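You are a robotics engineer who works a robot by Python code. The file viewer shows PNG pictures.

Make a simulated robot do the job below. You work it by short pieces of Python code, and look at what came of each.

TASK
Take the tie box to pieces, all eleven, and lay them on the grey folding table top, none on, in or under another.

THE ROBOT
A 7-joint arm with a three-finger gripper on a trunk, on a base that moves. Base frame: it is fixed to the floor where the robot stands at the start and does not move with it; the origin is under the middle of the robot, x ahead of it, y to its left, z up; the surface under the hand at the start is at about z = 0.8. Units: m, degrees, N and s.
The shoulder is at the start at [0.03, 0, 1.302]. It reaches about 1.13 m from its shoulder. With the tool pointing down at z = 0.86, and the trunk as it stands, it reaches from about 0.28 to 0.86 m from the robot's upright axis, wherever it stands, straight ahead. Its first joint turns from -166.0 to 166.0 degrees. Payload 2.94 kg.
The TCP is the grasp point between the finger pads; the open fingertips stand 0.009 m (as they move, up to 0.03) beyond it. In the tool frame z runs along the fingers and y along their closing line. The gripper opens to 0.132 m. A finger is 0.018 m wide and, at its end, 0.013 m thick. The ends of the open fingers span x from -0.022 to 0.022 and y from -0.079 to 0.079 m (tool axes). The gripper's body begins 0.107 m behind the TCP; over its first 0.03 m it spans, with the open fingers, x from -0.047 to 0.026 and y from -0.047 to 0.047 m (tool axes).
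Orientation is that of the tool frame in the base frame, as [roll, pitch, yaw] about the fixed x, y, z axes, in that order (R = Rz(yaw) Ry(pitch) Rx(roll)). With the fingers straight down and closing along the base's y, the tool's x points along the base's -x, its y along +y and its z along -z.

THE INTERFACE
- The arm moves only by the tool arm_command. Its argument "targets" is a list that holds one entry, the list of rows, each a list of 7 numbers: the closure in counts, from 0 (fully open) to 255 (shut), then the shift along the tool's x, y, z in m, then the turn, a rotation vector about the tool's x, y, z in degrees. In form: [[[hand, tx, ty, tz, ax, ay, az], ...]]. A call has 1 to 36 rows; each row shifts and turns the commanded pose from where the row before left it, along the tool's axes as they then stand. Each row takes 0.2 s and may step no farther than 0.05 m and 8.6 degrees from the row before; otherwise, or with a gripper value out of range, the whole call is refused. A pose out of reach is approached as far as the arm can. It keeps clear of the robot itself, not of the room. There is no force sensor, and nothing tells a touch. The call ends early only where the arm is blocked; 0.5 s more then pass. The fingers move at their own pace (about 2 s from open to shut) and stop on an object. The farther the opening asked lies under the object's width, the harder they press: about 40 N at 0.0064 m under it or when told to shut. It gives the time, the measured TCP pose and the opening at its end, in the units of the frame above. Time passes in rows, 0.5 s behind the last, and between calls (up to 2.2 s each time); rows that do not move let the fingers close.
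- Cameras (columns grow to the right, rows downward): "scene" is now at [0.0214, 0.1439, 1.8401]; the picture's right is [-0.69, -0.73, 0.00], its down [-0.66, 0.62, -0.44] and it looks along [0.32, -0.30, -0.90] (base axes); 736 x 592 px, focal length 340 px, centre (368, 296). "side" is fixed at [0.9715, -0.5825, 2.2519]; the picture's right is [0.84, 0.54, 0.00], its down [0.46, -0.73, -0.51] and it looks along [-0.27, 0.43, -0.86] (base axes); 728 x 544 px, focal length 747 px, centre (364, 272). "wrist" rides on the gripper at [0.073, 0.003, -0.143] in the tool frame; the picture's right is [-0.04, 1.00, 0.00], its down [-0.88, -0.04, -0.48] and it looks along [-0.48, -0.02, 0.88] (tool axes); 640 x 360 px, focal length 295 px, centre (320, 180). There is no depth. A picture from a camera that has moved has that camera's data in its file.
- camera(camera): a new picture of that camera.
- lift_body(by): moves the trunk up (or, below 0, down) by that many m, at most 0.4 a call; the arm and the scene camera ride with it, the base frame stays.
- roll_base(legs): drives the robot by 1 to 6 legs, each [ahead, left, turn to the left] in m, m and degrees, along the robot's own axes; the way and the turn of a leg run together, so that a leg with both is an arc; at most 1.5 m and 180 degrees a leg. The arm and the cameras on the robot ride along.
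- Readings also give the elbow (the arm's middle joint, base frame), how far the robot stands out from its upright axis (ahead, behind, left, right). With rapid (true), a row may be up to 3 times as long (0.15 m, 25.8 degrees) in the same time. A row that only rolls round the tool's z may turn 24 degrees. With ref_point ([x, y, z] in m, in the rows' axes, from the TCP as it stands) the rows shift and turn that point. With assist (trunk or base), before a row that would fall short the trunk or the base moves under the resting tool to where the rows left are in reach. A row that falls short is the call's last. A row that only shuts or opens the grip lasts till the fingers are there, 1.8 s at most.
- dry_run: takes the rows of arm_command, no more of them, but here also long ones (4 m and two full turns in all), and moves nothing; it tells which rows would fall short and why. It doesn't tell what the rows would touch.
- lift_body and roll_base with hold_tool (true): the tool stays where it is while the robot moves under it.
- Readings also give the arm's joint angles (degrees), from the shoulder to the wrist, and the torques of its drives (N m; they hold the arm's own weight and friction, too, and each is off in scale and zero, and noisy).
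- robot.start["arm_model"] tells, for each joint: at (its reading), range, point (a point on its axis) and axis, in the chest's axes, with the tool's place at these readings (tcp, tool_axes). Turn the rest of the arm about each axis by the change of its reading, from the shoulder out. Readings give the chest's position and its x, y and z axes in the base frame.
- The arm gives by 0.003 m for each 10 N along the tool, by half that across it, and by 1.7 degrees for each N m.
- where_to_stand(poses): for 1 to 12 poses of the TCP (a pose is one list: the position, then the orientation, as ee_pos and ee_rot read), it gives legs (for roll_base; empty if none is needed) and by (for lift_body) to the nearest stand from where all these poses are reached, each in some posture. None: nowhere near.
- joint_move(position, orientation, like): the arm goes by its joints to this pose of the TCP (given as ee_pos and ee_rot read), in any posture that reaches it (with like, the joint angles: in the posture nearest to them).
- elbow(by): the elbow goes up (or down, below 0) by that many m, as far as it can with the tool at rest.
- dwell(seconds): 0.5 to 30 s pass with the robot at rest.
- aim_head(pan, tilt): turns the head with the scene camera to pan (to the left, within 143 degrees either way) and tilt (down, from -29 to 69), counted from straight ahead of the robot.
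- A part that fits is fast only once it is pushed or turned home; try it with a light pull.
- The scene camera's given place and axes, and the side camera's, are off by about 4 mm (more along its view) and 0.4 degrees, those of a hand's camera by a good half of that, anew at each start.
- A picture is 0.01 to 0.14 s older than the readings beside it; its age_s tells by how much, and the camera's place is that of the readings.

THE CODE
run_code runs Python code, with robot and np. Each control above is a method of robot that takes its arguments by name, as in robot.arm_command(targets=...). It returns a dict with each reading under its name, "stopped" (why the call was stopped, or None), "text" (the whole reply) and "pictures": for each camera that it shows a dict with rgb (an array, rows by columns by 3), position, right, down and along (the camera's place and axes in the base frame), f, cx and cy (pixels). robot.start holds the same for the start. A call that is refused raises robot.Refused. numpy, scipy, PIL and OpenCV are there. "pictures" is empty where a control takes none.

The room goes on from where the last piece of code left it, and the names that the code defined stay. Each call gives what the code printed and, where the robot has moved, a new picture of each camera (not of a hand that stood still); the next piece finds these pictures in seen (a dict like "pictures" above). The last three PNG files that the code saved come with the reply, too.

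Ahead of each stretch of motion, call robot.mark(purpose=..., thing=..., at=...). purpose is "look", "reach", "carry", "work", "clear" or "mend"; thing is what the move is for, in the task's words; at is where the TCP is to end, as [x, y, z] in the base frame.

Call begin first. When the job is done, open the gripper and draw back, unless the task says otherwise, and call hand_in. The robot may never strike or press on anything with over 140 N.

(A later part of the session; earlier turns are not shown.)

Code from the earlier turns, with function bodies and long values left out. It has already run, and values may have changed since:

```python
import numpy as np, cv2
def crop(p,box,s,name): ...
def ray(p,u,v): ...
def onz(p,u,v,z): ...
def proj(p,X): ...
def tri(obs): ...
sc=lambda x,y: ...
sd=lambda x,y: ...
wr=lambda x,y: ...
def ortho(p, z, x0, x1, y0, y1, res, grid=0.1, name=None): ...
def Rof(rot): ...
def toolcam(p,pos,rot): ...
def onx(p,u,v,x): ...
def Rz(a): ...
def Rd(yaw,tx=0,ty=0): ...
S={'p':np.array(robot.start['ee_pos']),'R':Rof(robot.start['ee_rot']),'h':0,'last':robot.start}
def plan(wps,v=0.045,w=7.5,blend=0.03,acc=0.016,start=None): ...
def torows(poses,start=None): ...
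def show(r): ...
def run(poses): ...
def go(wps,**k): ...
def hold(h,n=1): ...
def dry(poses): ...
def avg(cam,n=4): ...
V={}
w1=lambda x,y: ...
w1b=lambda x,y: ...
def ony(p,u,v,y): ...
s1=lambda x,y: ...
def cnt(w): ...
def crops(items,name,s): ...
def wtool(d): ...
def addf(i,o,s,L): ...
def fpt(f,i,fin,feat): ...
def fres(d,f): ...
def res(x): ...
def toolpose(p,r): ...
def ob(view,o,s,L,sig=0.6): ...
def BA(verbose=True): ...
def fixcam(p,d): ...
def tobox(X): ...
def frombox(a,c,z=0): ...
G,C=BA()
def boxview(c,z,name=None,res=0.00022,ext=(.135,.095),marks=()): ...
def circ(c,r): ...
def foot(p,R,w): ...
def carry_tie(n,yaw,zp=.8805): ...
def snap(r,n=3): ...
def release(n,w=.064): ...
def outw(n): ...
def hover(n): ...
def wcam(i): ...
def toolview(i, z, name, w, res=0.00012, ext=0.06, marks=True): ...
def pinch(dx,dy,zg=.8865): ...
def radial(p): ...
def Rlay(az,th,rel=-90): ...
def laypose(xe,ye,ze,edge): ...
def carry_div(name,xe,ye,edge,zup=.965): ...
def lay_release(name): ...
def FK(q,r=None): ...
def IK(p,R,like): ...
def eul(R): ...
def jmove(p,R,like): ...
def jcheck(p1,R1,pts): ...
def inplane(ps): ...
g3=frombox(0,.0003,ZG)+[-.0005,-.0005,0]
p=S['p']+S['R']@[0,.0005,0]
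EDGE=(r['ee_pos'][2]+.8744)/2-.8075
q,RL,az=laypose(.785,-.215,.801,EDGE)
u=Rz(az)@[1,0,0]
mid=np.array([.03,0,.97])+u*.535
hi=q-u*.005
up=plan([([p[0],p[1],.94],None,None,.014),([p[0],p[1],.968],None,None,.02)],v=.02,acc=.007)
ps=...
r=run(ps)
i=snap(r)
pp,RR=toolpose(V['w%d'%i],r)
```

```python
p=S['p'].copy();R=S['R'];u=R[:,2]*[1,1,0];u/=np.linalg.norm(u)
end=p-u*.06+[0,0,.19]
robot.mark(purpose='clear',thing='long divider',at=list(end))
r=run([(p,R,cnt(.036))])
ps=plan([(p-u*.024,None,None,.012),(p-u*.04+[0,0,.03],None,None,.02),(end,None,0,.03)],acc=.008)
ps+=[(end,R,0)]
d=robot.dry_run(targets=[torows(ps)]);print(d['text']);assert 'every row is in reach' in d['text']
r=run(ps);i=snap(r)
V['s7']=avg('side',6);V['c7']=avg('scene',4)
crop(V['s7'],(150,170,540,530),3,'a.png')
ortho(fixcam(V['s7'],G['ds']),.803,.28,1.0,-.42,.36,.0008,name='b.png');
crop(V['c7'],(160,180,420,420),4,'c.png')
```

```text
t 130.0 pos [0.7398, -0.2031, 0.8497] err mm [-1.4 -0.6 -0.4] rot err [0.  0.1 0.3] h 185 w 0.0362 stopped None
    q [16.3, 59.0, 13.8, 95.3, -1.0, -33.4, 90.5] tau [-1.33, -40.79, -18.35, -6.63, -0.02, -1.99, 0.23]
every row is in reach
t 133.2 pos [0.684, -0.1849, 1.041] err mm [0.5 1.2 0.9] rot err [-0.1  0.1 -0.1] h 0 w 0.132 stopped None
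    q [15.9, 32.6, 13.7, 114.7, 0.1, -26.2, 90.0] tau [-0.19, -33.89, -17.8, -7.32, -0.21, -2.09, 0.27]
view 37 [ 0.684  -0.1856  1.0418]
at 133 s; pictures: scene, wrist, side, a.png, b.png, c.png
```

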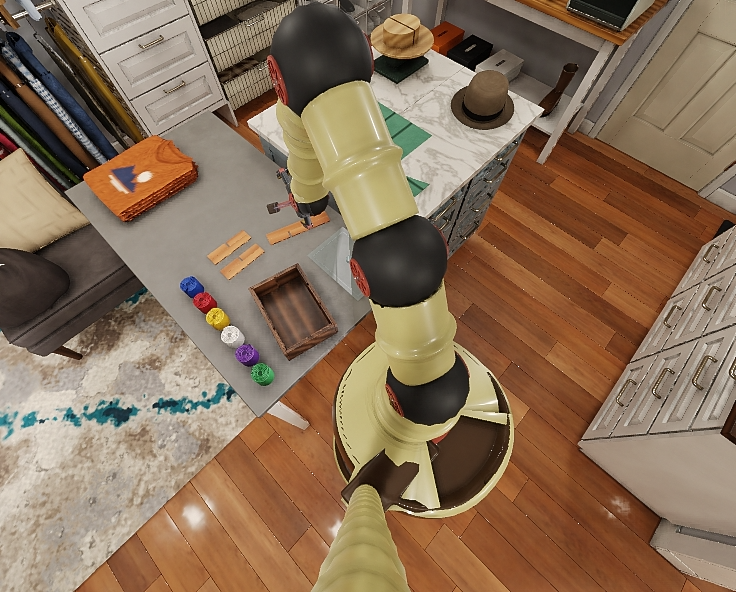

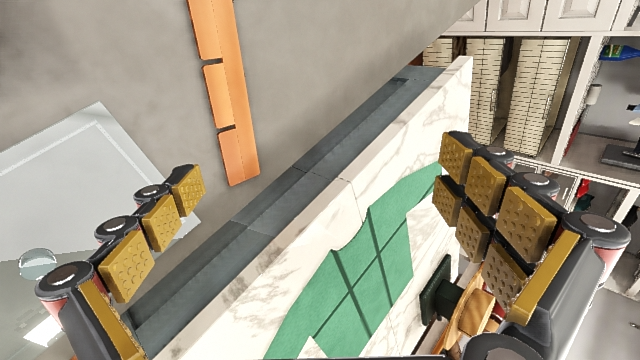

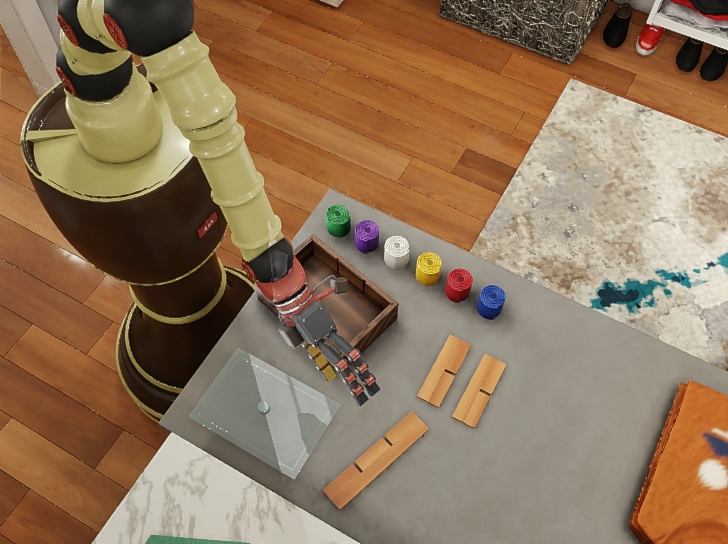

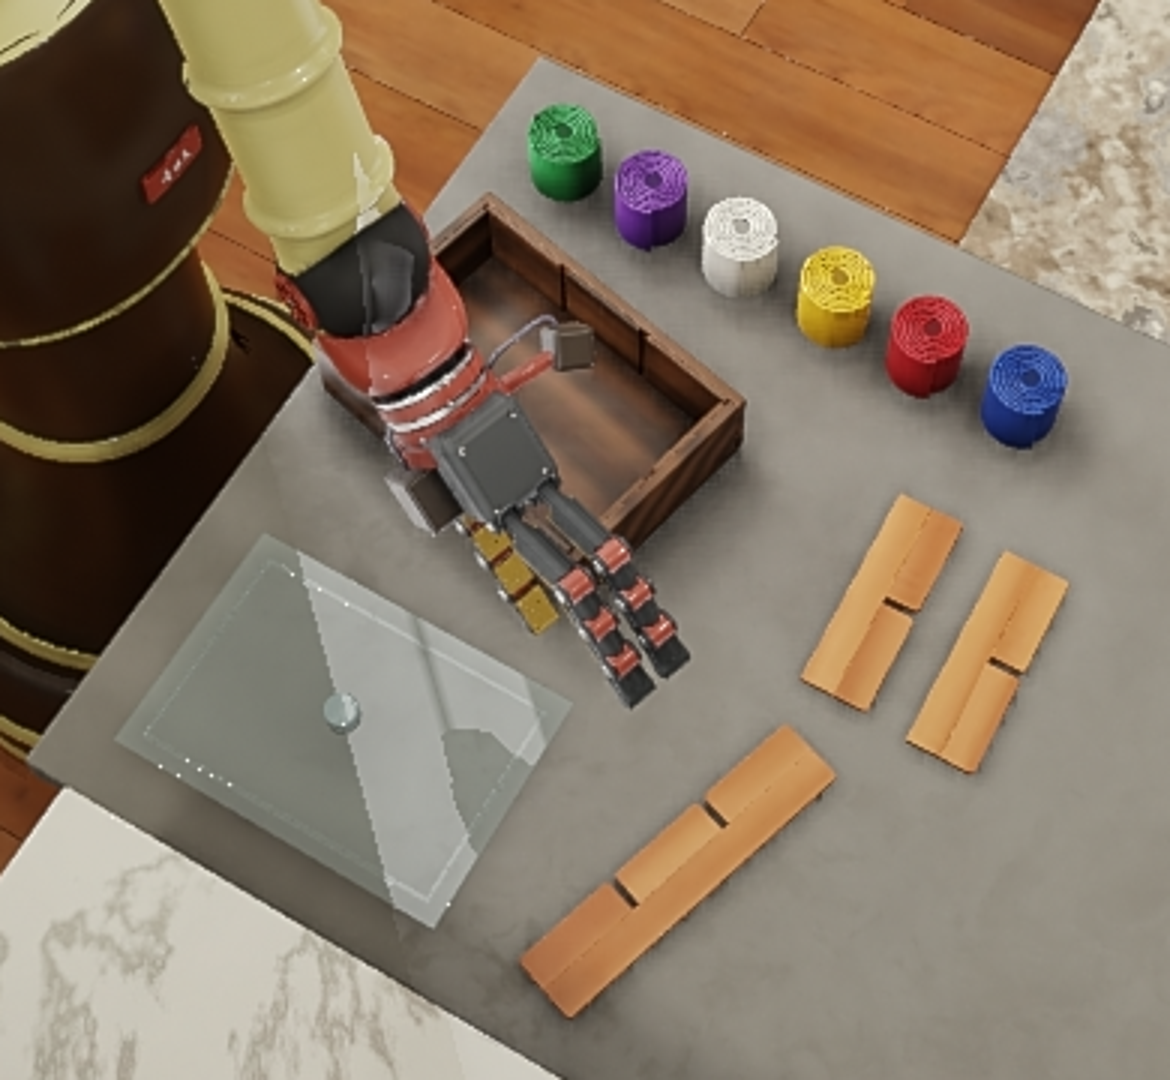

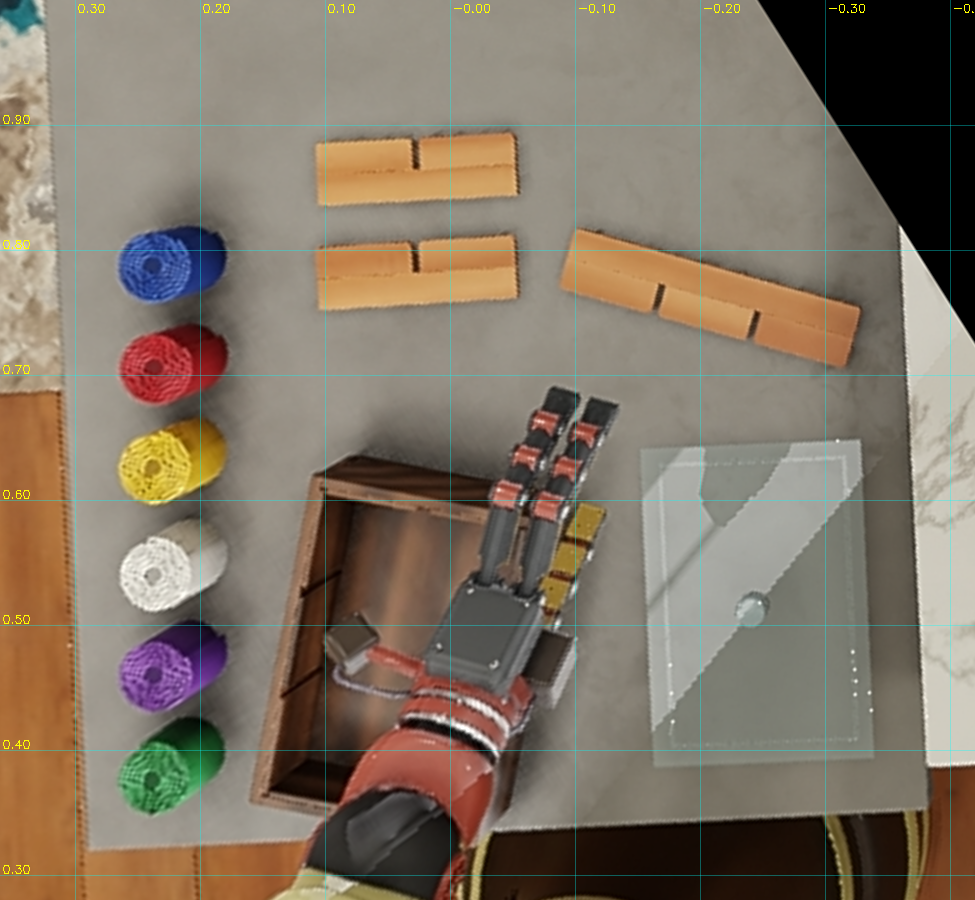

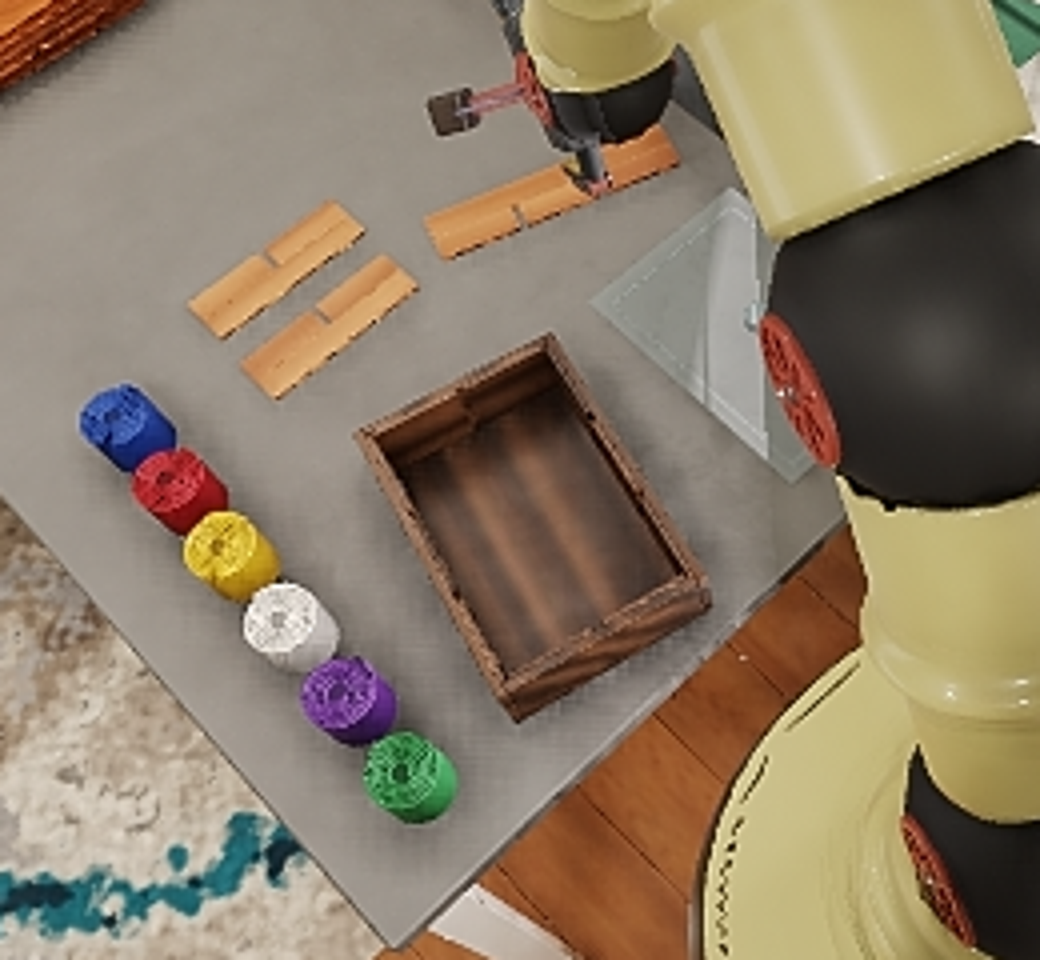

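Request:
hand_in()

```text
Handed in.
```

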